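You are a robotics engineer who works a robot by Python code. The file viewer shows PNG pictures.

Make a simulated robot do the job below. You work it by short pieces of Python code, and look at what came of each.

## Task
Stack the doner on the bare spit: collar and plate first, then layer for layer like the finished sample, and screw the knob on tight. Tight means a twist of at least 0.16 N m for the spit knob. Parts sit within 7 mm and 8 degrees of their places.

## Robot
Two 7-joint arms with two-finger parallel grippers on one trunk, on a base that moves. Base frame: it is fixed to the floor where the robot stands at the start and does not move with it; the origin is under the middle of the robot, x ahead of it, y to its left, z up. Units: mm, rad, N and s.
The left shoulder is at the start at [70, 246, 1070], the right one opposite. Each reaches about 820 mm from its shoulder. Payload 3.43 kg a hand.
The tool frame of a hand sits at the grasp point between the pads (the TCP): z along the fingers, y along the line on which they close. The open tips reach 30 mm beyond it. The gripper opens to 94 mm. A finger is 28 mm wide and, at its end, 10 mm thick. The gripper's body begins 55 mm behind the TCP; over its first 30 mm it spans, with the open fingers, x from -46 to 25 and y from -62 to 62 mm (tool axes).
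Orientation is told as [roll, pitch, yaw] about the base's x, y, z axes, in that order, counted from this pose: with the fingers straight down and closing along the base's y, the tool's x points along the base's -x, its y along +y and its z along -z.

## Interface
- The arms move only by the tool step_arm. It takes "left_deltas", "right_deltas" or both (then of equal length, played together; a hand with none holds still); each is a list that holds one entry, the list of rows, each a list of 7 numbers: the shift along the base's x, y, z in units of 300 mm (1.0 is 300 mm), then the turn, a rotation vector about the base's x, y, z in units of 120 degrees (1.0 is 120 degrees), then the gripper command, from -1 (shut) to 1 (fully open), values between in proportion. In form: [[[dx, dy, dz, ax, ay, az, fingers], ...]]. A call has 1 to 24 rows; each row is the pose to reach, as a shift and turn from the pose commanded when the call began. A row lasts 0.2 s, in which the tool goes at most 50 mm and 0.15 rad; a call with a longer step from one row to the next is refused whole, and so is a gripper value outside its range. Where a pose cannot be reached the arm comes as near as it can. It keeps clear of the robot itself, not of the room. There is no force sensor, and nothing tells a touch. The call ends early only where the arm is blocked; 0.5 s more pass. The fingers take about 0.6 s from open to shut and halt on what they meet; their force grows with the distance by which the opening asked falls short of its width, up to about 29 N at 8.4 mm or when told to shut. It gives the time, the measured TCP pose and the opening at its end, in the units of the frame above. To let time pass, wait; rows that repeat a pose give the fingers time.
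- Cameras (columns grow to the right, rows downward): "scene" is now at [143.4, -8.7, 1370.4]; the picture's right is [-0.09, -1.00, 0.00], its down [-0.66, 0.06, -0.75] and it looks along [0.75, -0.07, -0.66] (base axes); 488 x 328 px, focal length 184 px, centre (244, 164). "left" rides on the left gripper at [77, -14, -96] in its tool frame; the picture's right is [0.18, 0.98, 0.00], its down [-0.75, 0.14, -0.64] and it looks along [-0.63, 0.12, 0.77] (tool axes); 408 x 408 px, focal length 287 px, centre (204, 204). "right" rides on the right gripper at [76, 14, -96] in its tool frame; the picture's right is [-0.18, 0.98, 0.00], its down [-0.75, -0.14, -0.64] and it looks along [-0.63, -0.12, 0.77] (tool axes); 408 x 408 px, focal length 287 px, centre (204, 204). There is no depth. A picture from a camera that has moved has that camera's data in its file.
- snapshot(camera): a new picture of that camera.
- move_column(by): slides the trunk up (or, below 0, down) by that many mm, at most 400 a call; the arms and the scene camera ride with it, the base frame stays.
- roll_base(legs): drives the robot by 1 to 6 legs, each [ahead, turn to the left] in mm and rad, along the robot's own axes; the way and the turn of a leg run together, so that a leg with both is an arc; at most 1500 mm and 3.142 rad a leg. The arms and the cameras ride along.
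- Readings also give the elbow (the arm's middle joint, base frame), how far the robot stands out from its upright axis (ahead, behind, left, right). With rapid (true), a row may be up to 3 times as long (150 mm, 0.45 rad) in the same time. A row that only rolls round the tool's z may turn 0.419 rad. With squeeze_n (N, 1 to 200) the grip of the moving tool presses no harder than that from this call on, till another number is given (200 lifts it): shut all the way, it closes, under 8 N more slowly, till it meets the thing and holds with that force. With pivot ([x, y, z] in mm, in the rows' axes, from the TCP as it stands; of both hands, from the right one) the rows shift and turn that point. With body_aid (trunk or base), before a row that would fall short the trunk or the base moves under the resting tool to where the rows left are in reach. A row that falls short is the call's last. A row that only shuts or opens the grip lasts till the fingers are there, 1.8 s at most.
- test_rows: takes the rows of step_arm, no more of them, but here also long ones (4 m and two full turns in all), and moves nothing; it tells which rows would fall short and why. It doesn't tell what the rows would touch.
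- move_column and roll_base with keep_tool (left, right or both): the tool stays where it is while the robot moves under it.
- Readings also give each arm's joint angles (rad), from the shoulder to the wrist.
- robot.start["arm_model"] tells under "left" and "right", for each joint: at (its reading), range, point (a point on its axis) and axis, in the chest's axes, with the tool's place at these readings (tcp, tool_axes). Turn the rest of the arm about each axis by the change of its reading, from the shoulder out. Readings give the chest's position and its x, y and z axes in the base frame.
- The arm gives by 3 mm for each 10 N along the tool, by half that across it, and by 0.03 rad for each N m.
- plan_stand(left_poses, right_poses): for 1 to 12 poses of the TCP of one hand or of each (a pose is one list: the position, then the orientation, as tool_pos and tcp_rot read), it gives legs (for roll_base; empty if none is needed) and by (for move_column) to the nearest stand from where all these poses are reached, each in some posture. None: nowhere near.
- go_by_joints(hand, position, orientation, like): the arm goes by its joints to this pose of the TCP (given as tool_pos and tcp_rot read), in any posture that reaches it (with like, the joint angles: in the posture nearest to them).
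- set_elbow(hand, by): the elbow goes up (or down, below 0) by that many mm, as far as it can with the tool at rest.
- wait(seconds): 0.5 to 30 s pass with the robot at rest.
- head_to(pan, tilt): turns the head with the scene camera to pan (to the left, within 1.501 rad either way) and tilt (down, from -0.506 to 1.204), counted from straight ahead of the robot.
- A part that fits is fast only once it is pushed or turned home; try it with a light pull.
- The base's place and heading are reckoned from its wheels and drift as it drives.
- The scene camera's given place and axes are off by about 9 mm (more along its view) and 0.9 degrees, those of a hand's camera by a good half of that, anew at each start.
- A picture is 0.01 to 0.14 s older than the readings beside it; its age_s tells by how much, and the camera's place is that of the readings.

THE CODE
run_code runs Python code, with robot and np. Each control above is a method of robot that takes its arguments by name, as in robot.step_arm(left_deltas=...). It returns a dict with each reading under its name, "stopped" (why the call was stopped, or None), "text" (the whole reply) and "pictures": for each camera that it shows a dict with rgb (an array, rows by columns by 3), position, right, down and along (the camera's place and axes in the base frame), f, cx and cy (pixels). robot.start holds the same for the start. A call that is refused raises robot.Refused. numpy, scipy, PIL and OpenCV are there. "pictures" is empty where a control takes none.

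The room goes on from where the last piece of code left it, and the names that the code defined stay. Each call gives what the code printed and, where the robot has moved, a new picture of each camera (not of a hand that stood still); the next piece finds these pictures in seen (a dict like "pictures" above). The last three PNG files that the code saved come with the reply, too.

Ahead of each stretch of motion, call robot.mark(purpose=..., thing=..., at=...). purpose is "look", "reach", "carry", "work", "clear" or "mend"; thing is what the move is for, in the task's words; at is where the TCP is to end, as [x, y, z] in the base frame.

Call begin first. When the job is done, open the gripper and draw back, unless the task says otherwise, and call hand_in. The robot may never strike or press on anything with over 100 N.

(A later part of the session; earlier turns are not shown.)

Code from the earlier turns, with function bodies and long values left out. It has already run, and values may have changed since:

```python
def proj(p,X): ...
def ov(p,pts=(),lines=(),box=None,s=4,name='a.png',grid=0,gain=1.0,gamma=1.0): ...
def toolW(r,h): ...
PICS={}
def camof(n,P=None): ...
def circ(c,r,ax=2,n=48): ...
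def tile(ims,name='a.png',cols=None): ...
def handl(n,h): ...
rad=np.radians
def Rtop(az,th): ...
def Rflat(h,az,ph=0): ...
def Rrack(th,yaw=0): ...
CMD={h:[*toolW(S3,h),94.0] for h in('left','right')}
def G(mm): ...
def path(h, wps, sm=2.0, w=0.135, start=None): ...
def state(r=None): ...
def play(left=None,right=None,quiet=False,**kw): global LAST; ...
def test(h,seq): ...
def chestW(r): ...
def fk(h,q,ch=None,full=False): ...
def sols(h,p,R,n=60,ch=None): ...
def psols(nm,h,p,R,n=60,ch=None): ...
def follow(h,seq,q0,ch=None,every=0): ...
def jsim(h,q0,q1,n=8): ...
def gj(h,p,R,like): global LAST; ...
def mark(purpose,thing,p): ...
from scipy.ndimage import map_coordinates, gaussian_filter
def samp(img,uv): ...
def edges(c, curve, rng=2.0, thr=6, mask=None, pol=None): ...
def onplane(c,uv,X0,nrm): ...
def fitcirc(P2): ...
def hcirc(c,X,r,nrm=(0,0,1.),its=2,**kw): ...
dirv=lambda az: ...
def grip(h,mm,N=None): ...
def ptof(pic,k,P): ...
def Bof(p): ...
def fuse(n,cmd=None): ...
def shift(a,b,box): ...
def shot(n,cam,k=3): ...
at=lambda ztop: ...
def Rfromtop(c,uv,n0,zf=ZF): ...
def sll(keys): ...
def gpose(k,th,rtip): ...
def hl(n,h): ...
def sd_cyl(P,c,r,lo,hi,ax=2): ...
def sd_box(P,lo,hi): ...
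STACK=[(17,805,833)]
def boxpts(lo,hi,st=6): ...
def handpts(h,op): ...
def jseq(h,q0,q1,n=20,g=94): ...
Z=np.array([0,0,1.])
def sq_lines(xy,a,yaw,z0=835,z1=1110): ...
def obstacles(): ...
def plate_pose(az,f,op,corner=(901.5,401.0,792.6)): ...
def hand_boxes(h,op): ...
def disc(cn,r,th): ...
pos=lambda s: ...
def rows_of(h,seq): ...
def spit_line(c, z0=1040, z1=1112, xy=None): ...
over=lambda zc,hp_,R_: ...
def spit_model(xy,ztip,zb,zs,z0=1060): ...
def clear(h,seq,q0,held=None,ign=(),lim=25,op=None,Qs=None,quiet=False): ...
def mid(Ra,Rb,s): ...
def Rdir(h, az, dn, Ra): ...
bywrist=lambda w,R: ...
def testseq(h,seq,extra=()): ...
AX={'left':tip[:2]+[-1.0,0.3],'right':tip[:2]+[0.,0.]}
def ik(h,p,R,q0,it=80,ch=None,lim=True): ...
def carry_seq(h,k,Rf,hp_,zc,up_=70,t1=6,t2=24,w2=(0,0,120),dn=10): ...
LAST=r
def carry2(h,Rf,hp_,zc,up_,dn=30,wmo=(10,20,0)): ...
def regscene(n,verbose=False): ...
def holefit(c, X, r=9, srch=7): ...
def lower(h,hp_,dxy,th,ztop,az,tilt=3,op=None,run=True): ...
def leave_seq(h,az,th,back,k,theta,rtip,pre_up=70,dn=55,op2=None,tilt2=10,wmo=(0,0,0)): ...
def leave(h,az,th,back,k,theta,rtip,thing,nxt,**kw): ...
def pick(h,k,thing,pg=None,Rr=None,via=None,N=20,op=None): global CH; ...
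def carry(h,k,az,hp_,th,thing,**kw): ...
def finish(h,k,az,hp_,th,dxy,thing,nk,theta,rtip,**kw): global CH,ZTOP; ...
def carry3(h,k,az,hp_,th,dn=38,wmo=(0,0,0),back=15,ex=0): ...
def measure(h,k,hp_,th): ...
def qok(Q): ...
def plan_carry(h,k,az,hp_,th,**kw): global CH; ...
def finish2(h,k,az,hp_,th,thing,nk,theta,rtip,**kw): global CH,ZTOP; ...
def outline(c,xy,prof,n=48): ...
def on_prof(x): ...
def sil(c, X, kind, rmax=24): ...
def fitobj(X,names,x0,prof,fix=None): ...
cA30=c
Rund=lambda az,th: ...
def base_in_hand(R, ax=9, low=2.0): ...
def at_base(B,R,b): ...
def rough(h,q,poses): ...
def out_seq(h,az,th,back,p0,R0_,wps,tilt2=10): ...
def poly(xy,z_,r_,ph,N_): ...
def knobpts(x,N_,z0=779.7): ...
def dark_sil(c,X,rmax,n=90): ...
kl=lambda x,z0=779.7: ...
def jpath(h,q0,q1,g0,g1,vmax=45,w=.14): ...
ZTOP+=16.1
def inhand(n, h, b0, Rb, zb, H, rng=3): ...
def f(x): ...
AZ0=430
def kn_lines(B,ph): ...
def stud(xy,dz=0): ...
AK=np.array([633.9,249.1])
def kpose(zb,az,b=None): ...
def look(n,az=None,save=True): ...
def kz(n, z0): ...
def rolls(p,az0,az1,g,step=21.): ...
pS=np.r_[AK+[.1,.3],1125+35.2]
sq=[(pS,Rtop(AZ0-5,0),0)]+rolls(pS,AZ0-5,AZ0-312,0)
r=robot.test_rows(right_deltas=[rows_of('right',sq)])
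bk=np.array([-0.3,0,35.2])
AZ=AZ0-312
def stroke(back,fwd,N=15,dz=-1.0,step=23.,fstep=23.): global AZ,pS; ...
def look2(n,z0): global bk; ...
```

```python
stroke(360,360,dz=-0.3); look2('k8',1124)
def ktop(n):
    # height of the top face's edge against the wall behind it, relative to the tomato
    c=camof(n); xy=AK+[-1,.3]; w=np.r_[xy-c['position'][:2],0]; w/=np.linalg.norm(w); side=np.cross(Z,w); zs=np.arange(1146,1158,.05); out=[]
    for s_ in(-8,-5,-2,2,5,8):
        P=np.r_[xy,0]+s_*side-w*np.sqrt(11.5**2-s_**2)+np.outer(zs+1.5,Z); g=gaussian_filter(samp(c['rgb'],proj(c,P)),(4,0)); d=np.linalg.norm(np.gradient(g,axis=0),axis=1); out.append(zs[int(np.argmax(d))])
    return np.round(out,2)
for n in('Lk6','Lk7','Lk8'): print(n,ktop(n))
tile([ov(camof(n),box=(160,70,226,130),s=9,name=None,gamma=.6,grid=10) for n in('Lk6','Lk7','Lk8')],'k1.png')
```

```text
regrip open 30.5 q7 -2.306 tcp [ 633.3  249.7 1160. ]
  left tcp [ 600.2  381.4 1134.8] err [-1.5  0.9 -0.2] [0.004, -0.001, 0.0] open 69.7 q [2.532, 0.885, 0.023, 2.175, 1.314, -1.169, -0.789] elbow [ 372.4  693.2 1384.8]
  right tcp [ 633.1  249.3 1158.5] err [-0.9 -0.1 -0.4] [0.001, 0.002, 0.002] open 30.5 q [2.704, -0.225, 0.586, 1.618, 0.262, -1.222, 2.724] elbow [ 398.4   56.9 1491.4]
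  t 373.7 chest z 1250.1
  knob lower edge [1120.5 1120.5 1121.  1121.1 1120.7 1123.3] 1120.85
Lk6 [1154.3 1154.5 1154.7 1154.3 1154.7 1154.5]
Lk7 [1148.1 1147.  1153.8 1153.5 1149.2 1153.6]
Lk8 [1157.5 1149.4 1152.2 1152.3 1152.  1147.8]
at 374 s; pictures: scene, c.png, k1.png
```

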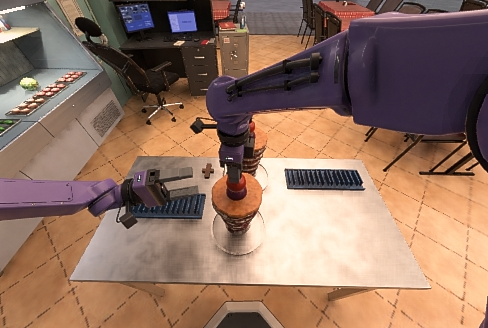

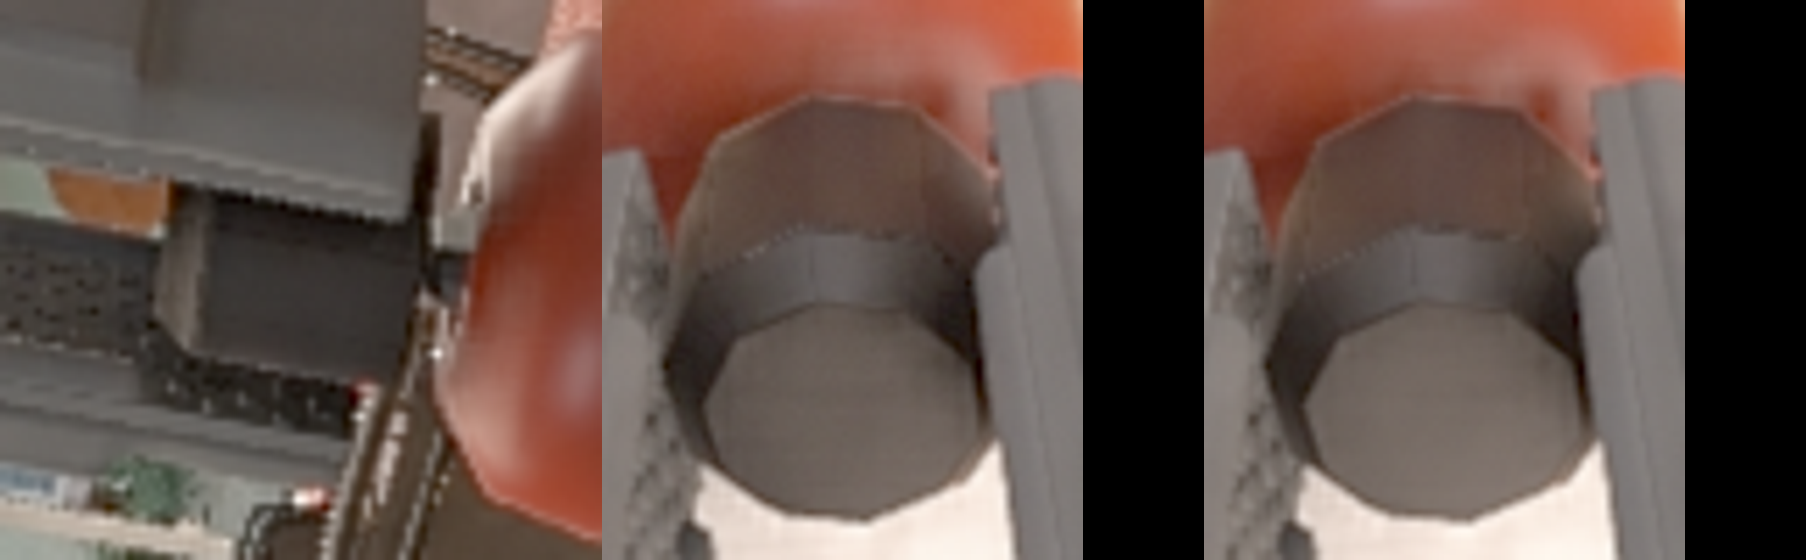

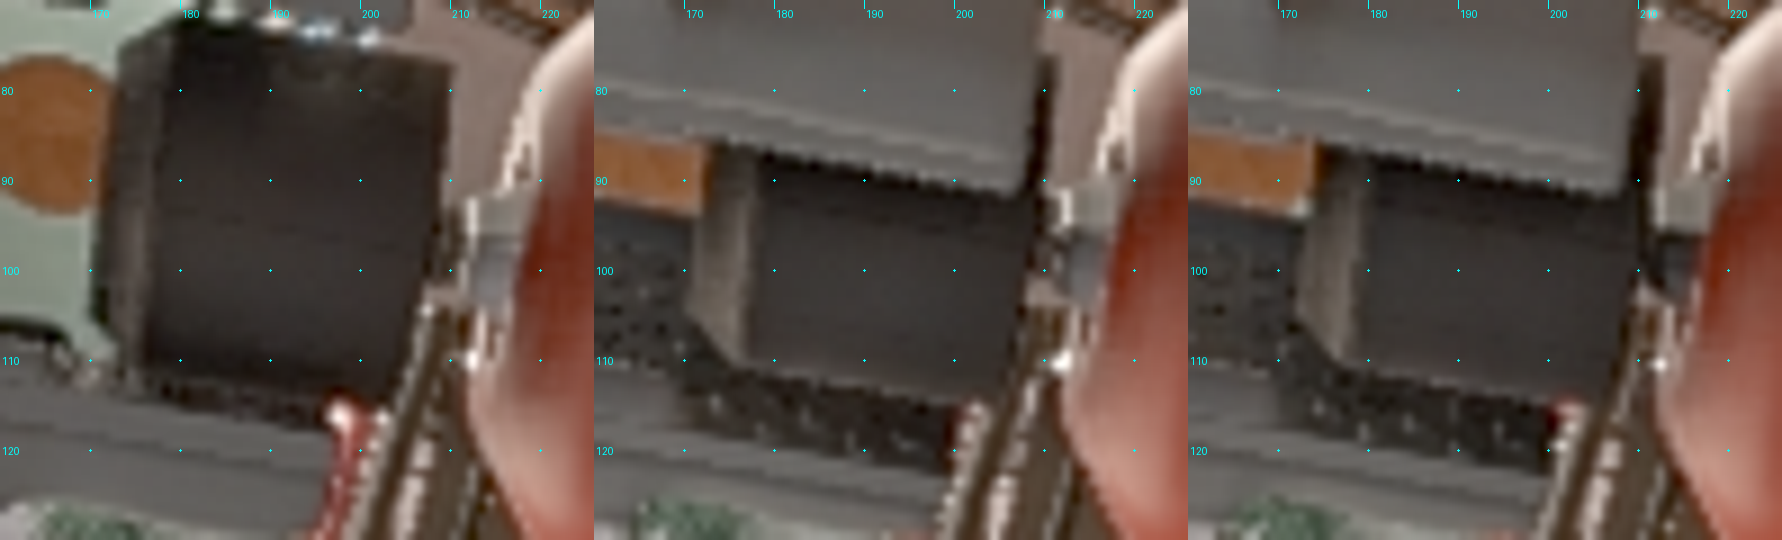

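```python
stroke(360,342,dz=-0.5); look2('k9',1123)
print(ktop('Lk9'))
tile([ov(camof(n),box=(160,70,226,130),s=9,name=None,gamma=.6,grid=10) for n in('Lk8','Lk9')],'k1.png')
```

```text
regrip open 30.5 q7 -2.302 tcp [ 634.1  249.7 1159.5]
  left tcp [ 600.   381.8 1134.5] err [-1.7  1.4 -0.5] [0.004, -0.001, 0.0] open 69.7 q [2.532, 0.885, 0.023, 2.173, 1.314, -1.169, -0.789] elbow [ 370.2  695.2 1385.7]
  right tcp [ 632.7  249.3 1157.7] err [-1.3 -0.1 -0.7] [-0.001, 0.002, -0.004] open 30.5 q [2.662, -0.169, 0.637, 1.618, 0.164, -1.232, 2.489] elbow [ 405.5   46.1 1490.4]
  t 382.6 chest z 1250.4
  knob lower edge [1119.9 1120.4 1121.  1121.1 1120.6 1120. ] 1120.5
[1150.8 1151.8 1150.5 1150.8 1150.5 1150.8]
at 383 s; pictures: scene, right, c.png, k1.png
```

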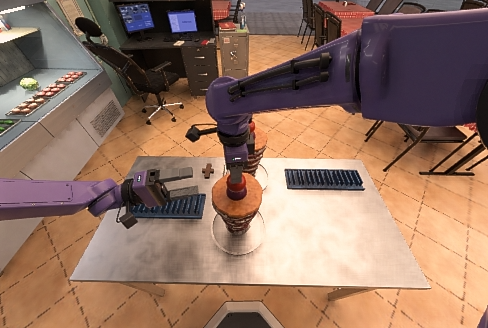

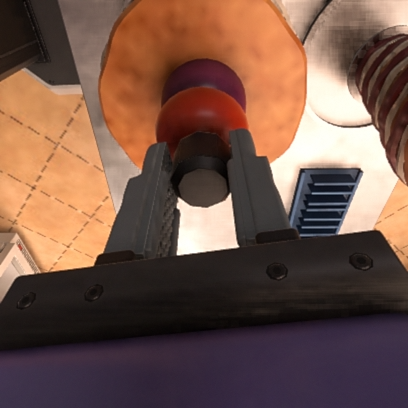

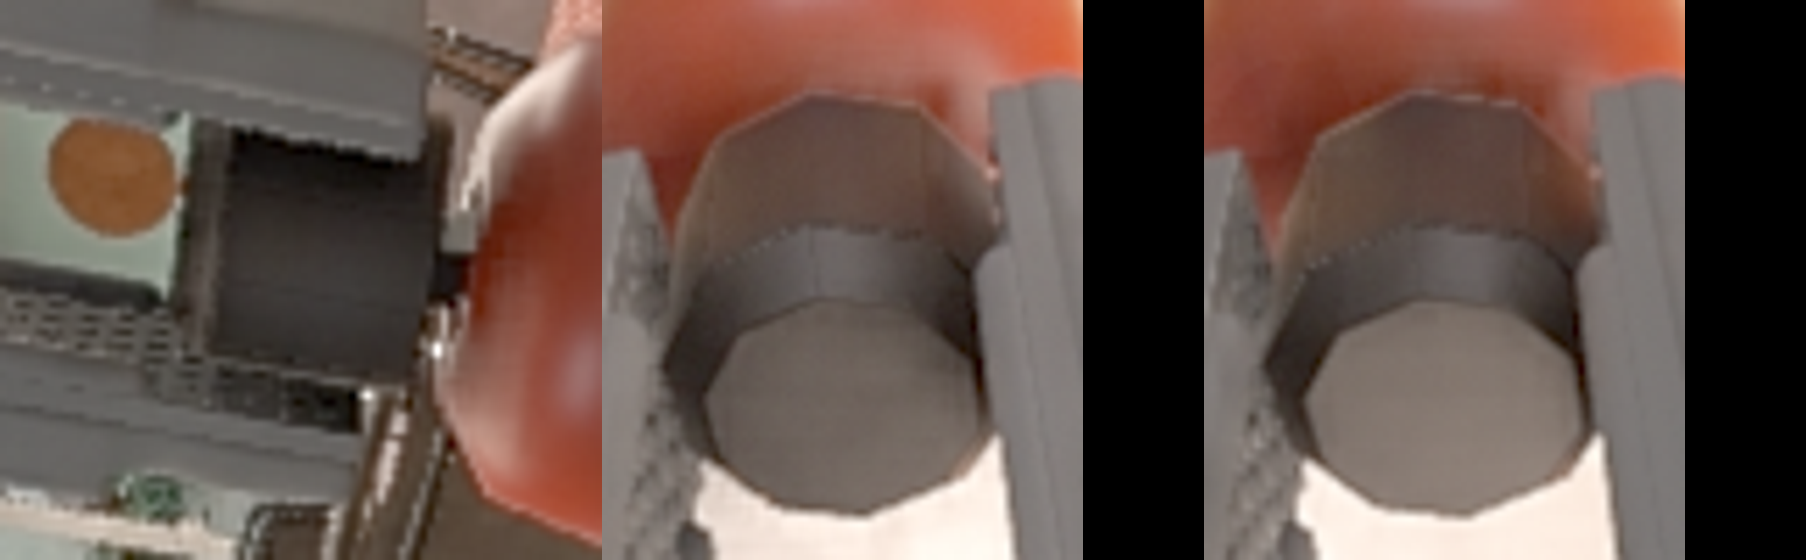

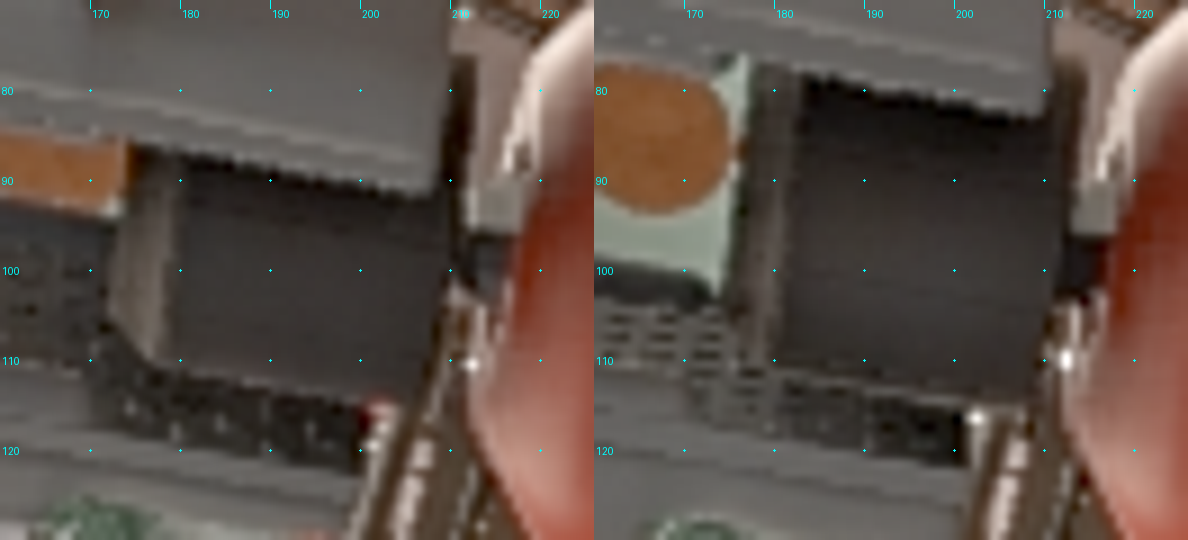

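```python
stroke(342,350,dz=-0.5); look2('k10',1122)
print(ktop('Lk10'))
tile([ov(camof(n),box=(160,70,226,130),s=9,name=None,gamma=.6,grid=10) for n in('Lk9','Lk10')],'k1.png')
```

```text
regrip open 31.5 q7 -2.304 tcp [ 633.1  248.9 1157.4]
  left tcp [ 600.3  381.8 1133. ] err [-1.5  1.4 -2. ] [0.004, -0.001, 0.0] open 69.7 q [2.536, 0.885, 0.023, 2.175, 1.314, -1.169, -0.787] elbow [ 370.3  693.9 1385.3]
  right tcp [ 632.9  248.8 1157.7] err [-1.1 -0.6 -0.2] [0.006, -0.001, 0.006] open 30.7 q [2.679, -0.187, 0.62, 1.621, 0.197, -1.223, 2.592] elbow [ 401.5   49.3 1491.4]
  t 391.3 chest z 1250.7
  knob lower edge [1121.6 1119.9 1120.5 1120.6 1121.2 1119.5] 1120.55
[1150.  1149.8 1150.  1150.2 1149.9 1151.7]
at 391 s; pictures: scene, right, c.png, k1.png
```

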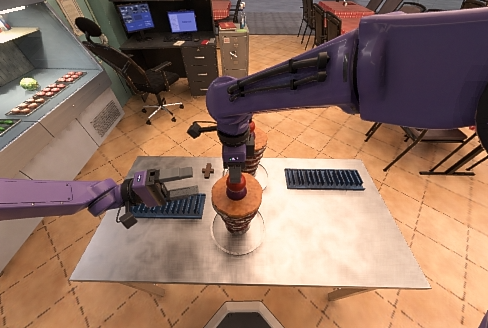

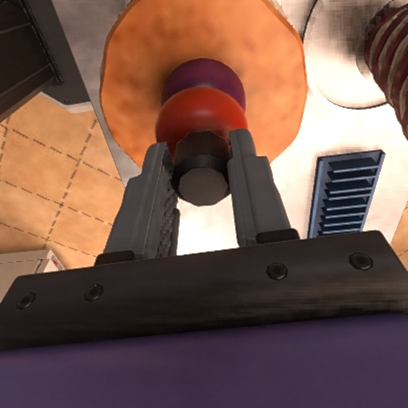

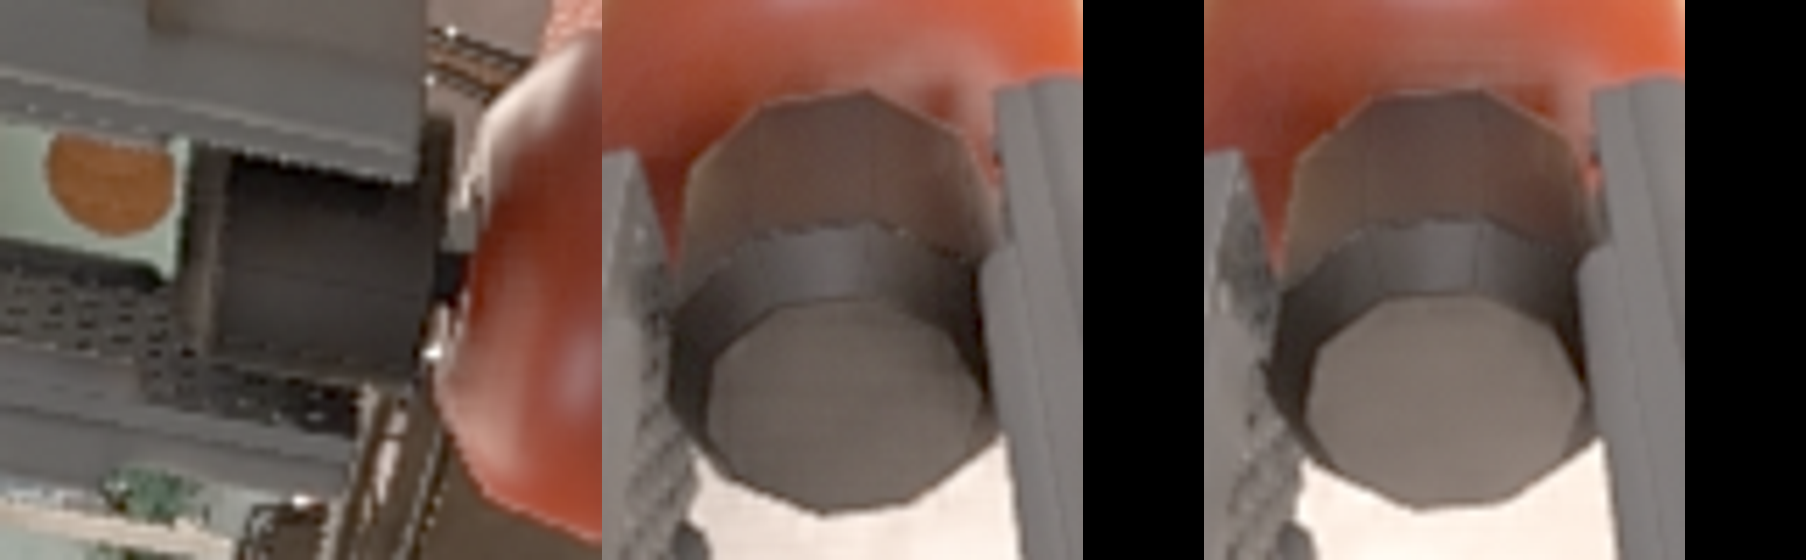

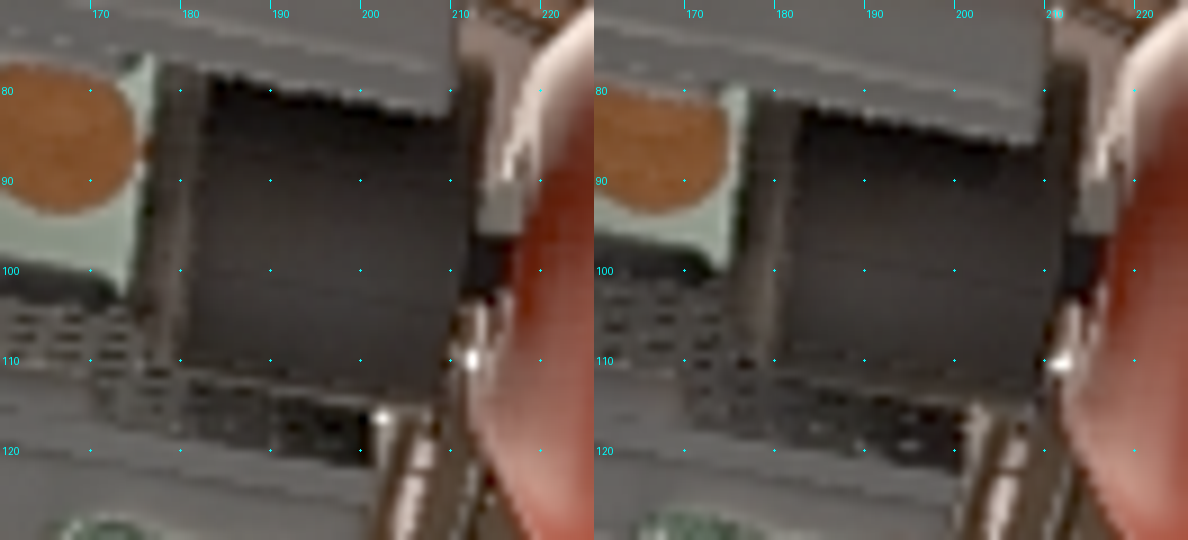

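```python
def kphase(n,zb):
    c=camof(n); t,R=PICS[n]['tool']['right']; az_=np.degrees(np.arctan2(R[1,0],R[0,0])); best=[]
    g=np.log(np.asarray(c['rgb'],float)+25)
    def score(x):
        s=0
        for z_,r_,sel in((0,15.4,lambda a:np.cos(a)>.45),(28,11.7,lambda a:abs(np.cos(a))>.45),(24,15.4,lambda a:abs(np.cos(a))>.6)):
            V=poly(x[:2],zb+z_,r_,x[2],10)
            for i in range(10):
                u=np.linspace(.08,.92,7)[:,None]; P=V[i]*(1-u)+V[i+1]*u; d=P-np.r_[x[:2],zb+z_]; w=np.array([1. if sel(np.arctan2(q[1],q[0])-rad(az_)) else 0 for q in d])
                U=proj(c,P); tg=U[-1]-U[0]; nr=np.array([tg[1],-tg[0]])/np.linalg.norm(tg)
                s+=(w*np.minimum(np.linalg.norm(samp(g,U+.6*nr)-samp(g,U-.6*nr),axis=1),.45)).sum()
        return -s
    from scipy.optimize import minimize
    for ph in range(0,36,6):
        r=minimize(score,np.r_[t[:2],ph],method='Nelder-Mead',options=dict(initial_simplex=np.r_[t[:2],ph]+np.vstack([np.zeros(3),np.diag([.7,.7,4.])]),xatol=.03,fatol=.01)); best.append((r.fun,r.x))
    x=min(best,key=lambda a:a[0])[1]; print(' ',n,'hand az %.1f knob phase world %.1f in hand %.1f'%(az_,x[2]%36,(x[2]-az_)%36),x[:2].round(1))
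    return ov(c,lines=kn_lines(np.r_[x[:2],zb],x[2]),box=(160,115,246,215),s=5.6,name=None,gamma=.5)
i0=kphase('Rk9',1122.6); i1=kphase('Rk10',1122.1)
print(LAST['right_joint angles'])
play(right=[(pS,Rtop(AZ,0),0),(pS,Rtop(AZ-5,0),0),(pS,Rtop(AZ-11,0),0),(pS,Rtop(AZ-17,0),0)],squeeze_n=26); AZ-=17
shot('Rk11','right',3); shot('Lk11','left',4); i2=kphase('Rk11',1122.1); print(ktop('Lk11'))
tile([i0,i1,i2],'c.png')
```

```text
Rk9 hand az 99.8 knob phase world 26.7 in hand 34.9 [633.8 247.6]
  Rk10 hand az 92.3 knob phase world 1.9 in hand 17.5 [633.8 247.7]
[2.679, -0.187, 0.62, 1.621, 0.197, -1.223, 2.592]
  left tcp [ 600.5  381.8 1132.9] err [-1.2  1.4 -2.1] [0.004, 0.001, 0.0] open 69.7 q [2.534, 0.885, 0.023, 2.175, 1.314, -1.169, -0.787] elbow [ 370.3  693.9 1385.3]
  right tcp [ 633.6  248.9 1158.7] err [-0.4 -0.5  0.8] [-0.003, 0.002, 0.022] open 30.8 q [2.719, -0.248, 0.569, 1.616, 0.298, -1.223, 2.806] elbow [ 391.5   66.5 1493.3]
  t 392.8 chest z 1250.6
  Rk11 hand az 76.2 knob phase world 32.2 in hand 27.9 [633.  247.3]
[1156.3 1150.3 1148.4 1151.  1155.1 1150.2]
at 393 s; pictures: scene, right, c.png
```

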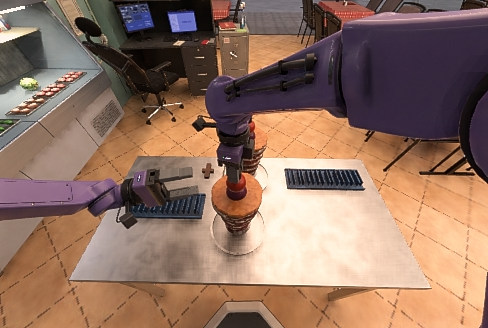

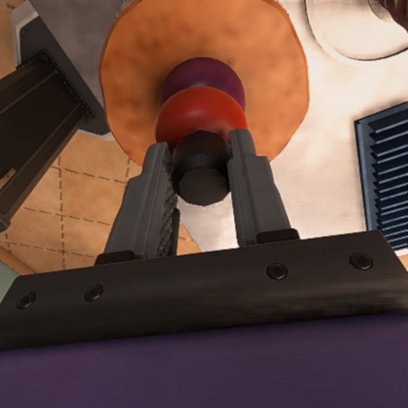

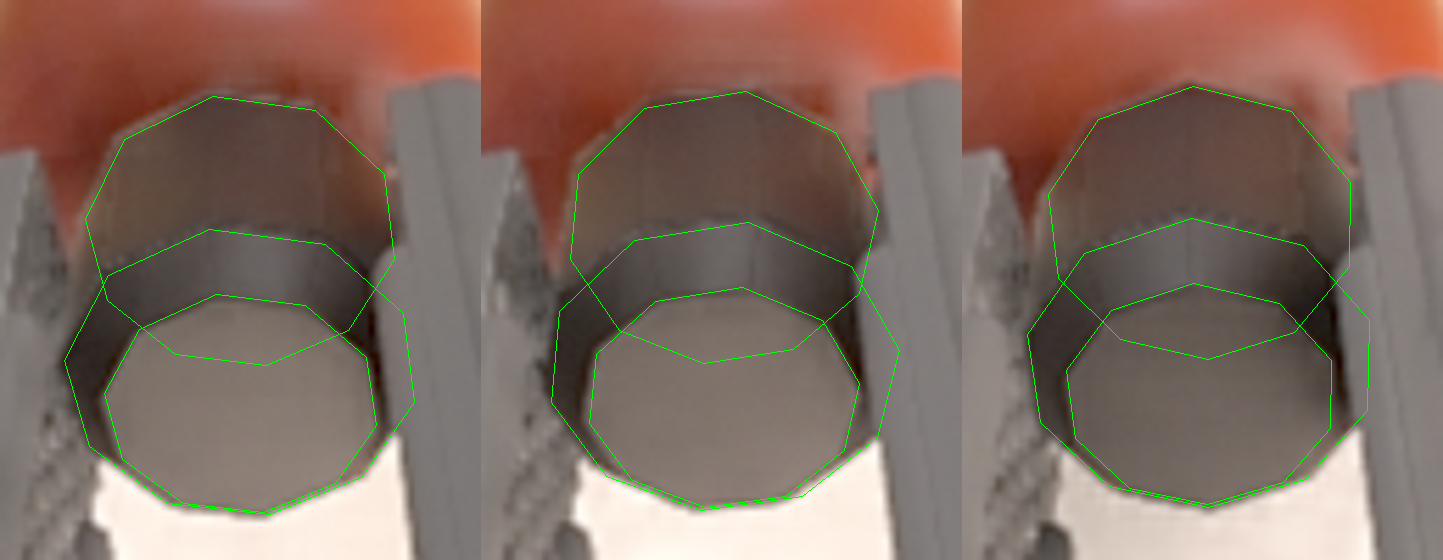

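```python
CH=chestW(LAST); STACK.append((16,1122,1151))
h='right'; p0,R0_,_=CMD[h]; Rr_=Rtop(AZ+25,0)
sqR=path(h,[(p0+[0,0,42],None,56,14),(p0+[-5,-60,50],Rtop(AZ+10,0),56,32),(p0+[-25,-210,20],Rr_,56,45)],start=(p0,R0_,50))
clear(h,sqR,LAST[h+'_joint angles'],lim=30); assert not clear.bad and testseq(h,sqR)
pl_,Rl_,_=CMD['left']; sqL=path('left',[(pl_-110*dirv(-77)+[0,0,0],None,70,20)])
clear('left',sqL,LAST['left_joint angles'],lim=30); assert not clear.bad and testseq('left',sqL)
mark('clear','spit knob',sqR[-1][0])
play(right=[(p0,R0_,50)],squeeze_n=200,quiet=True)
play(right=sqR,left=sqL)
shot('Lend','left',10); shot('Aend','scene',12); shot('Rend','right',4)
cl=camof('Lend'); cs=regscene('Aend')
ov(cl,box=(160,0,408,270),s=4.2,name='k1.png',gamma=.7)
tile([ov(cs,box=(195,100,290,265),s=6,name=None,gamma=.75),ov(cA30,box=(195,100,290,265),s=6,name=None,gamma=.75)],'k2.png')
```

```text
right 11 rows; IK fails [] | near: stack-tip 8@0, stack-finger 11@0, spit-tip 16@0, spit-finger 21@0
   q end [2.94, 0.31, 0.33, 2.06, -0.09, -1.21, 2.26] q6 -1.33 -1.2 q5 -0.09 0.33 q7 2.26 2.85 q4max 2.06 max dq 0.11
test: every row is in reach
left 8 rows; IK fails [] | near: 
   q end [2.8, 0.95, -0.38, 2.07, 1.19, -1.48, -0.55] q6 -1.48 -1.18 q5 1.19 1.31 q7 -0.78 -0.55 q4max 2.17 max dq 0.07
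test: every row is in reach
  left tcp [ 573.9  489.2 1133.7] err [-3.1  1.7 -1.3] [0.004, -0.001, 0.0] open 69.7 q [2.803, 0.942, -0.391, 2.075, 1.192, -1.487, -0.555] elbow [ 321.1  709.  1392.6]
  right tcp [ 607.4   38.4 1175.2] err [-1.6 -1.  -2.7] [0.0, -0.001, 0.001] open 55.8 q [2.944, 0.295, 0.318, 2.063, -0.077, -1.189, 2.232] elbow [ 338.3  -96.9 1520.1]
  t 396.3 chest z 1251.2
  reg 8 [ 0.   0.3 -0.3]
at 396 s; pictures: scene, right, left, k1.png, k2.png
```

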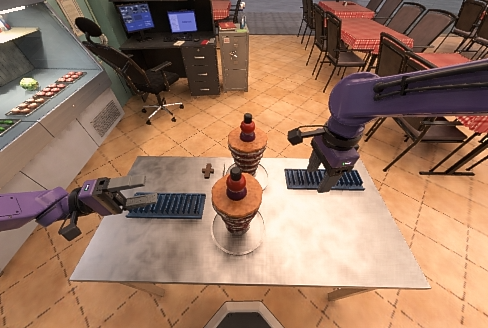

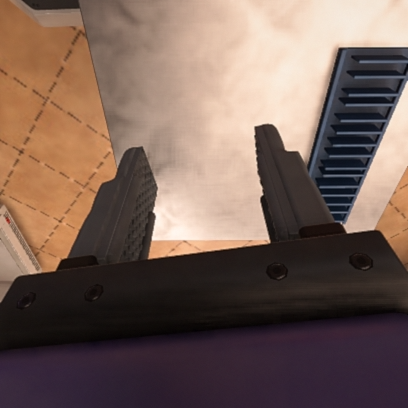

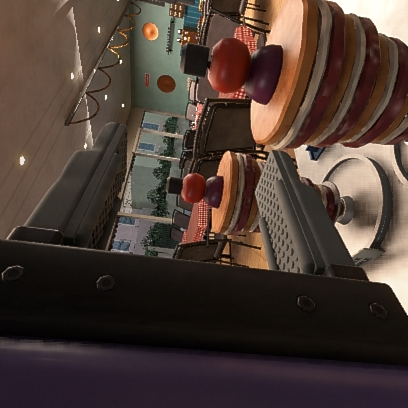

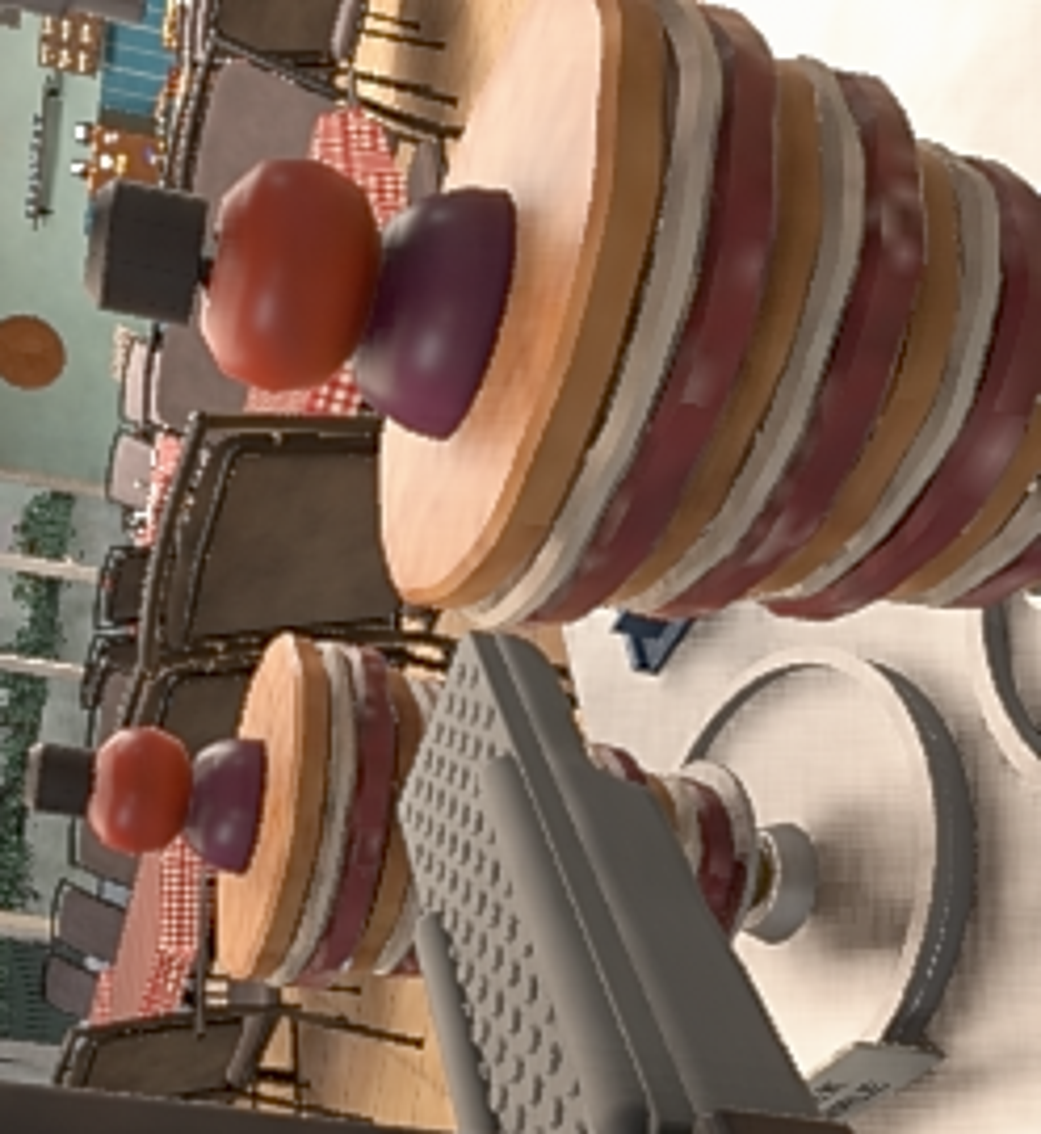

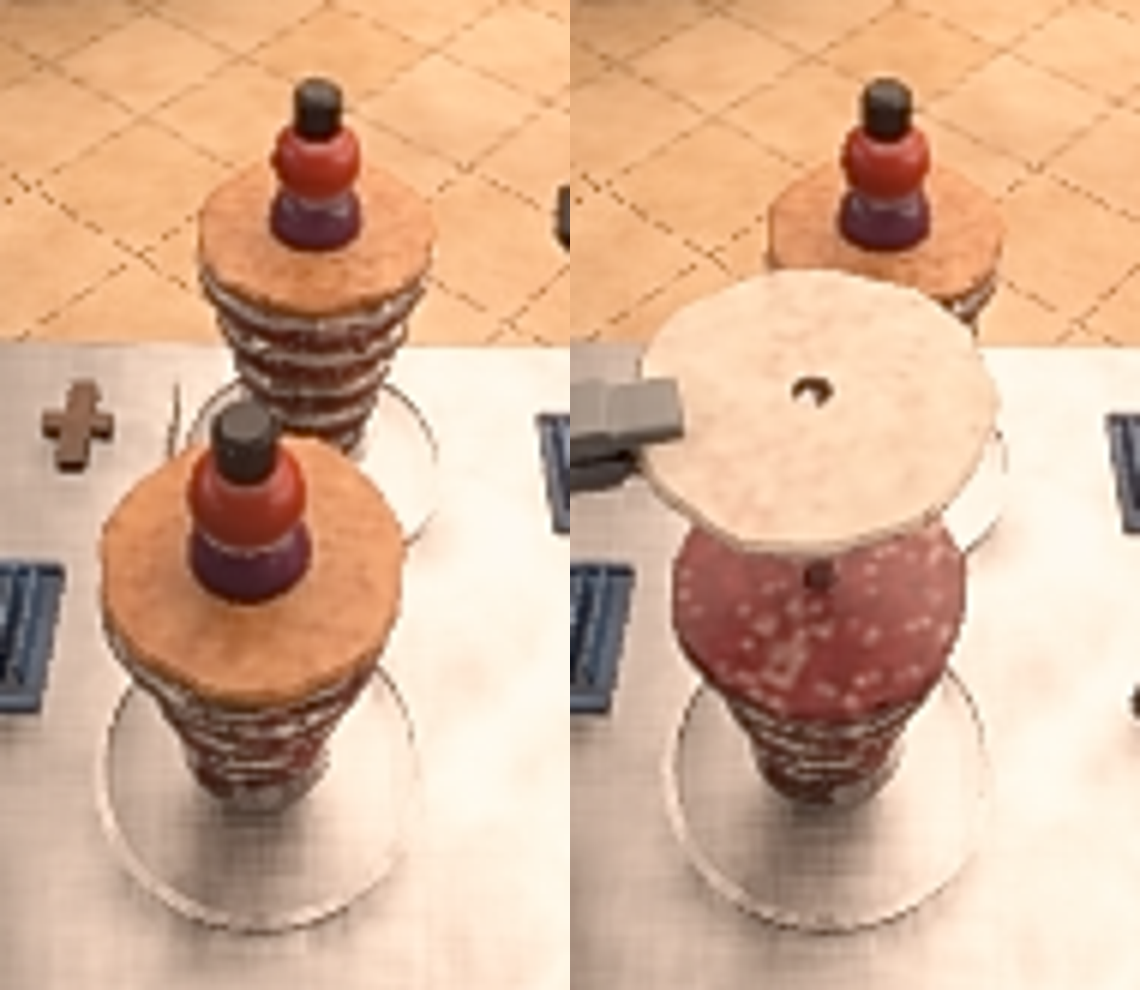

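```python
tile([ov(camof(n),box=(240,0,408,230),s=3.2,name=None,gamma=.7) for n in('Lv0','Lk9','Lk11')],'k1.png')
SMc=np.array([888,215.]); A=AX['left']
L=[circ(np.r_[A,ZTOP+1.5],32),circ(np.r_[A,1151.6],11.7),circ(np.r_[SMc,ZTOP+1.5],32),circ(np.r_[SMc,1151.6],11.7)]
tile([ov(cl,lines=L,box=(160,20,310,220),s=4,name=None,gamma=.7),ov(camof('Rs_on'),box=(60,0,360,260),s=3,name=None,gamma=.7)],'k2.png')
```

```text
at 396 s; pictures: k1.png, k2.png
```

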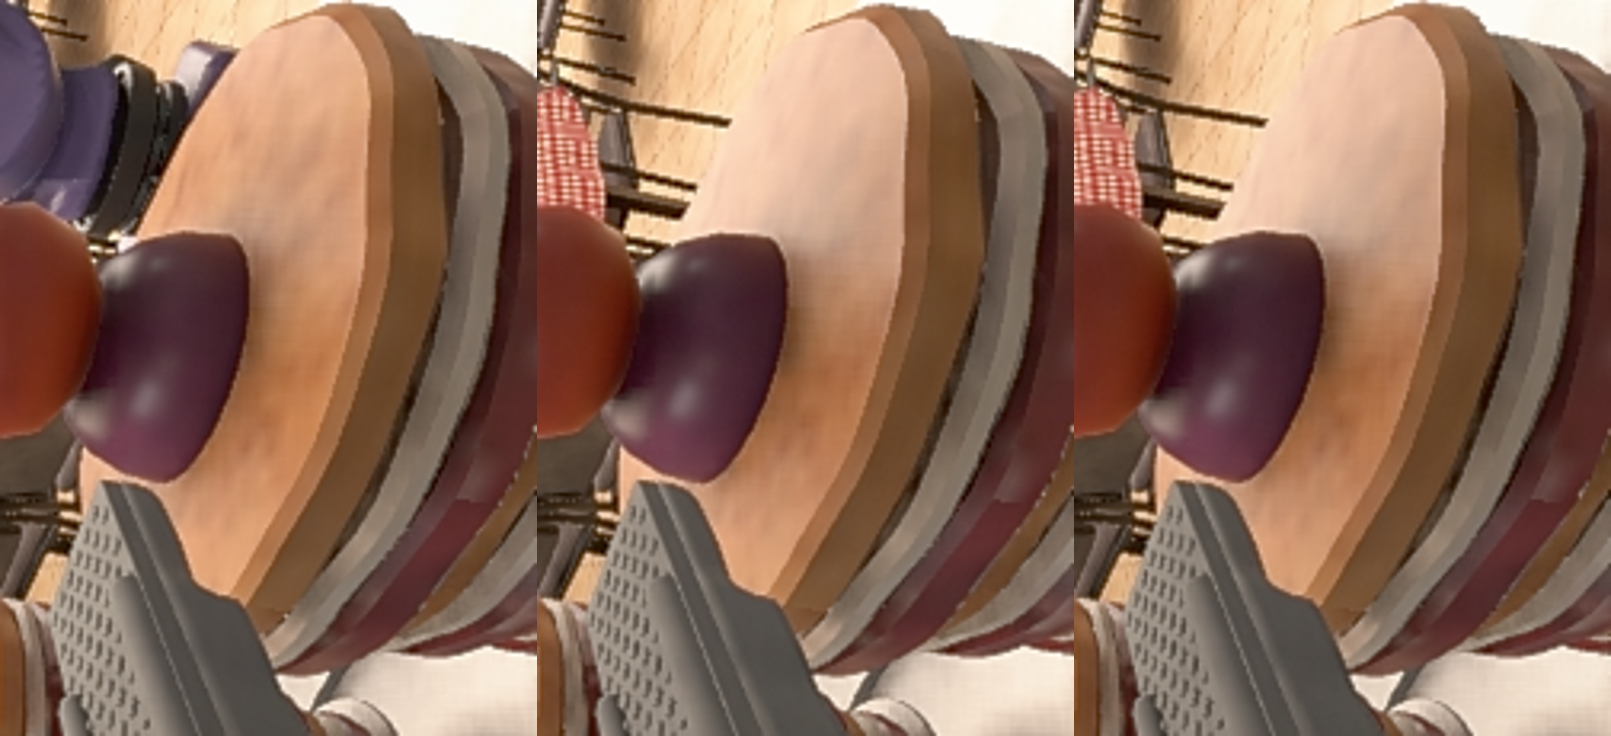

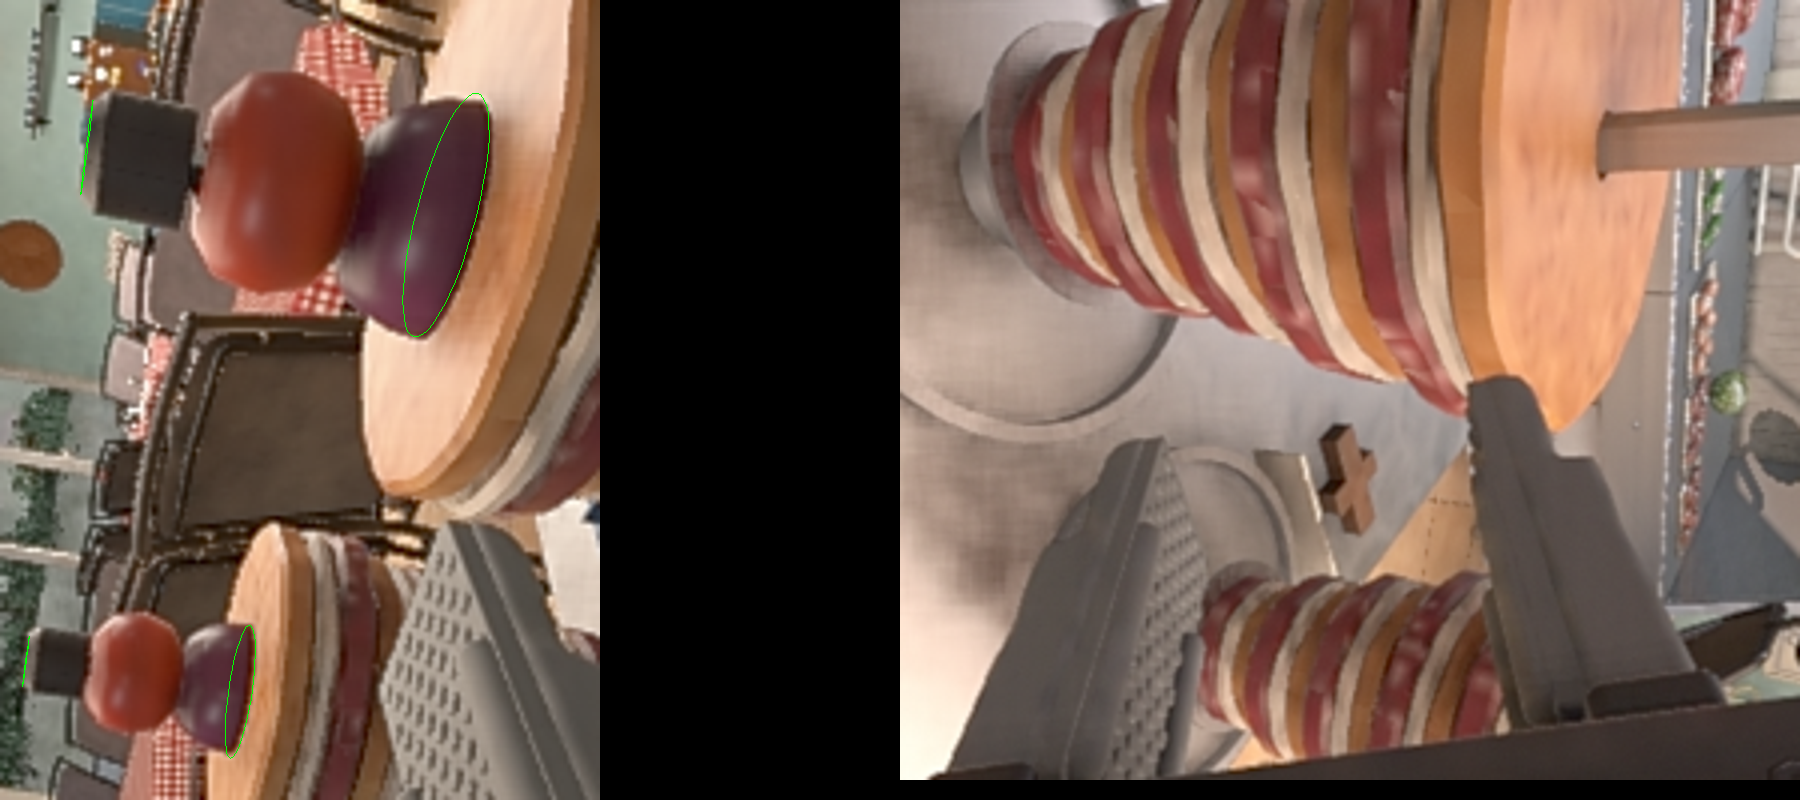

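Request:
hand_in()

```text
Handed in.
```

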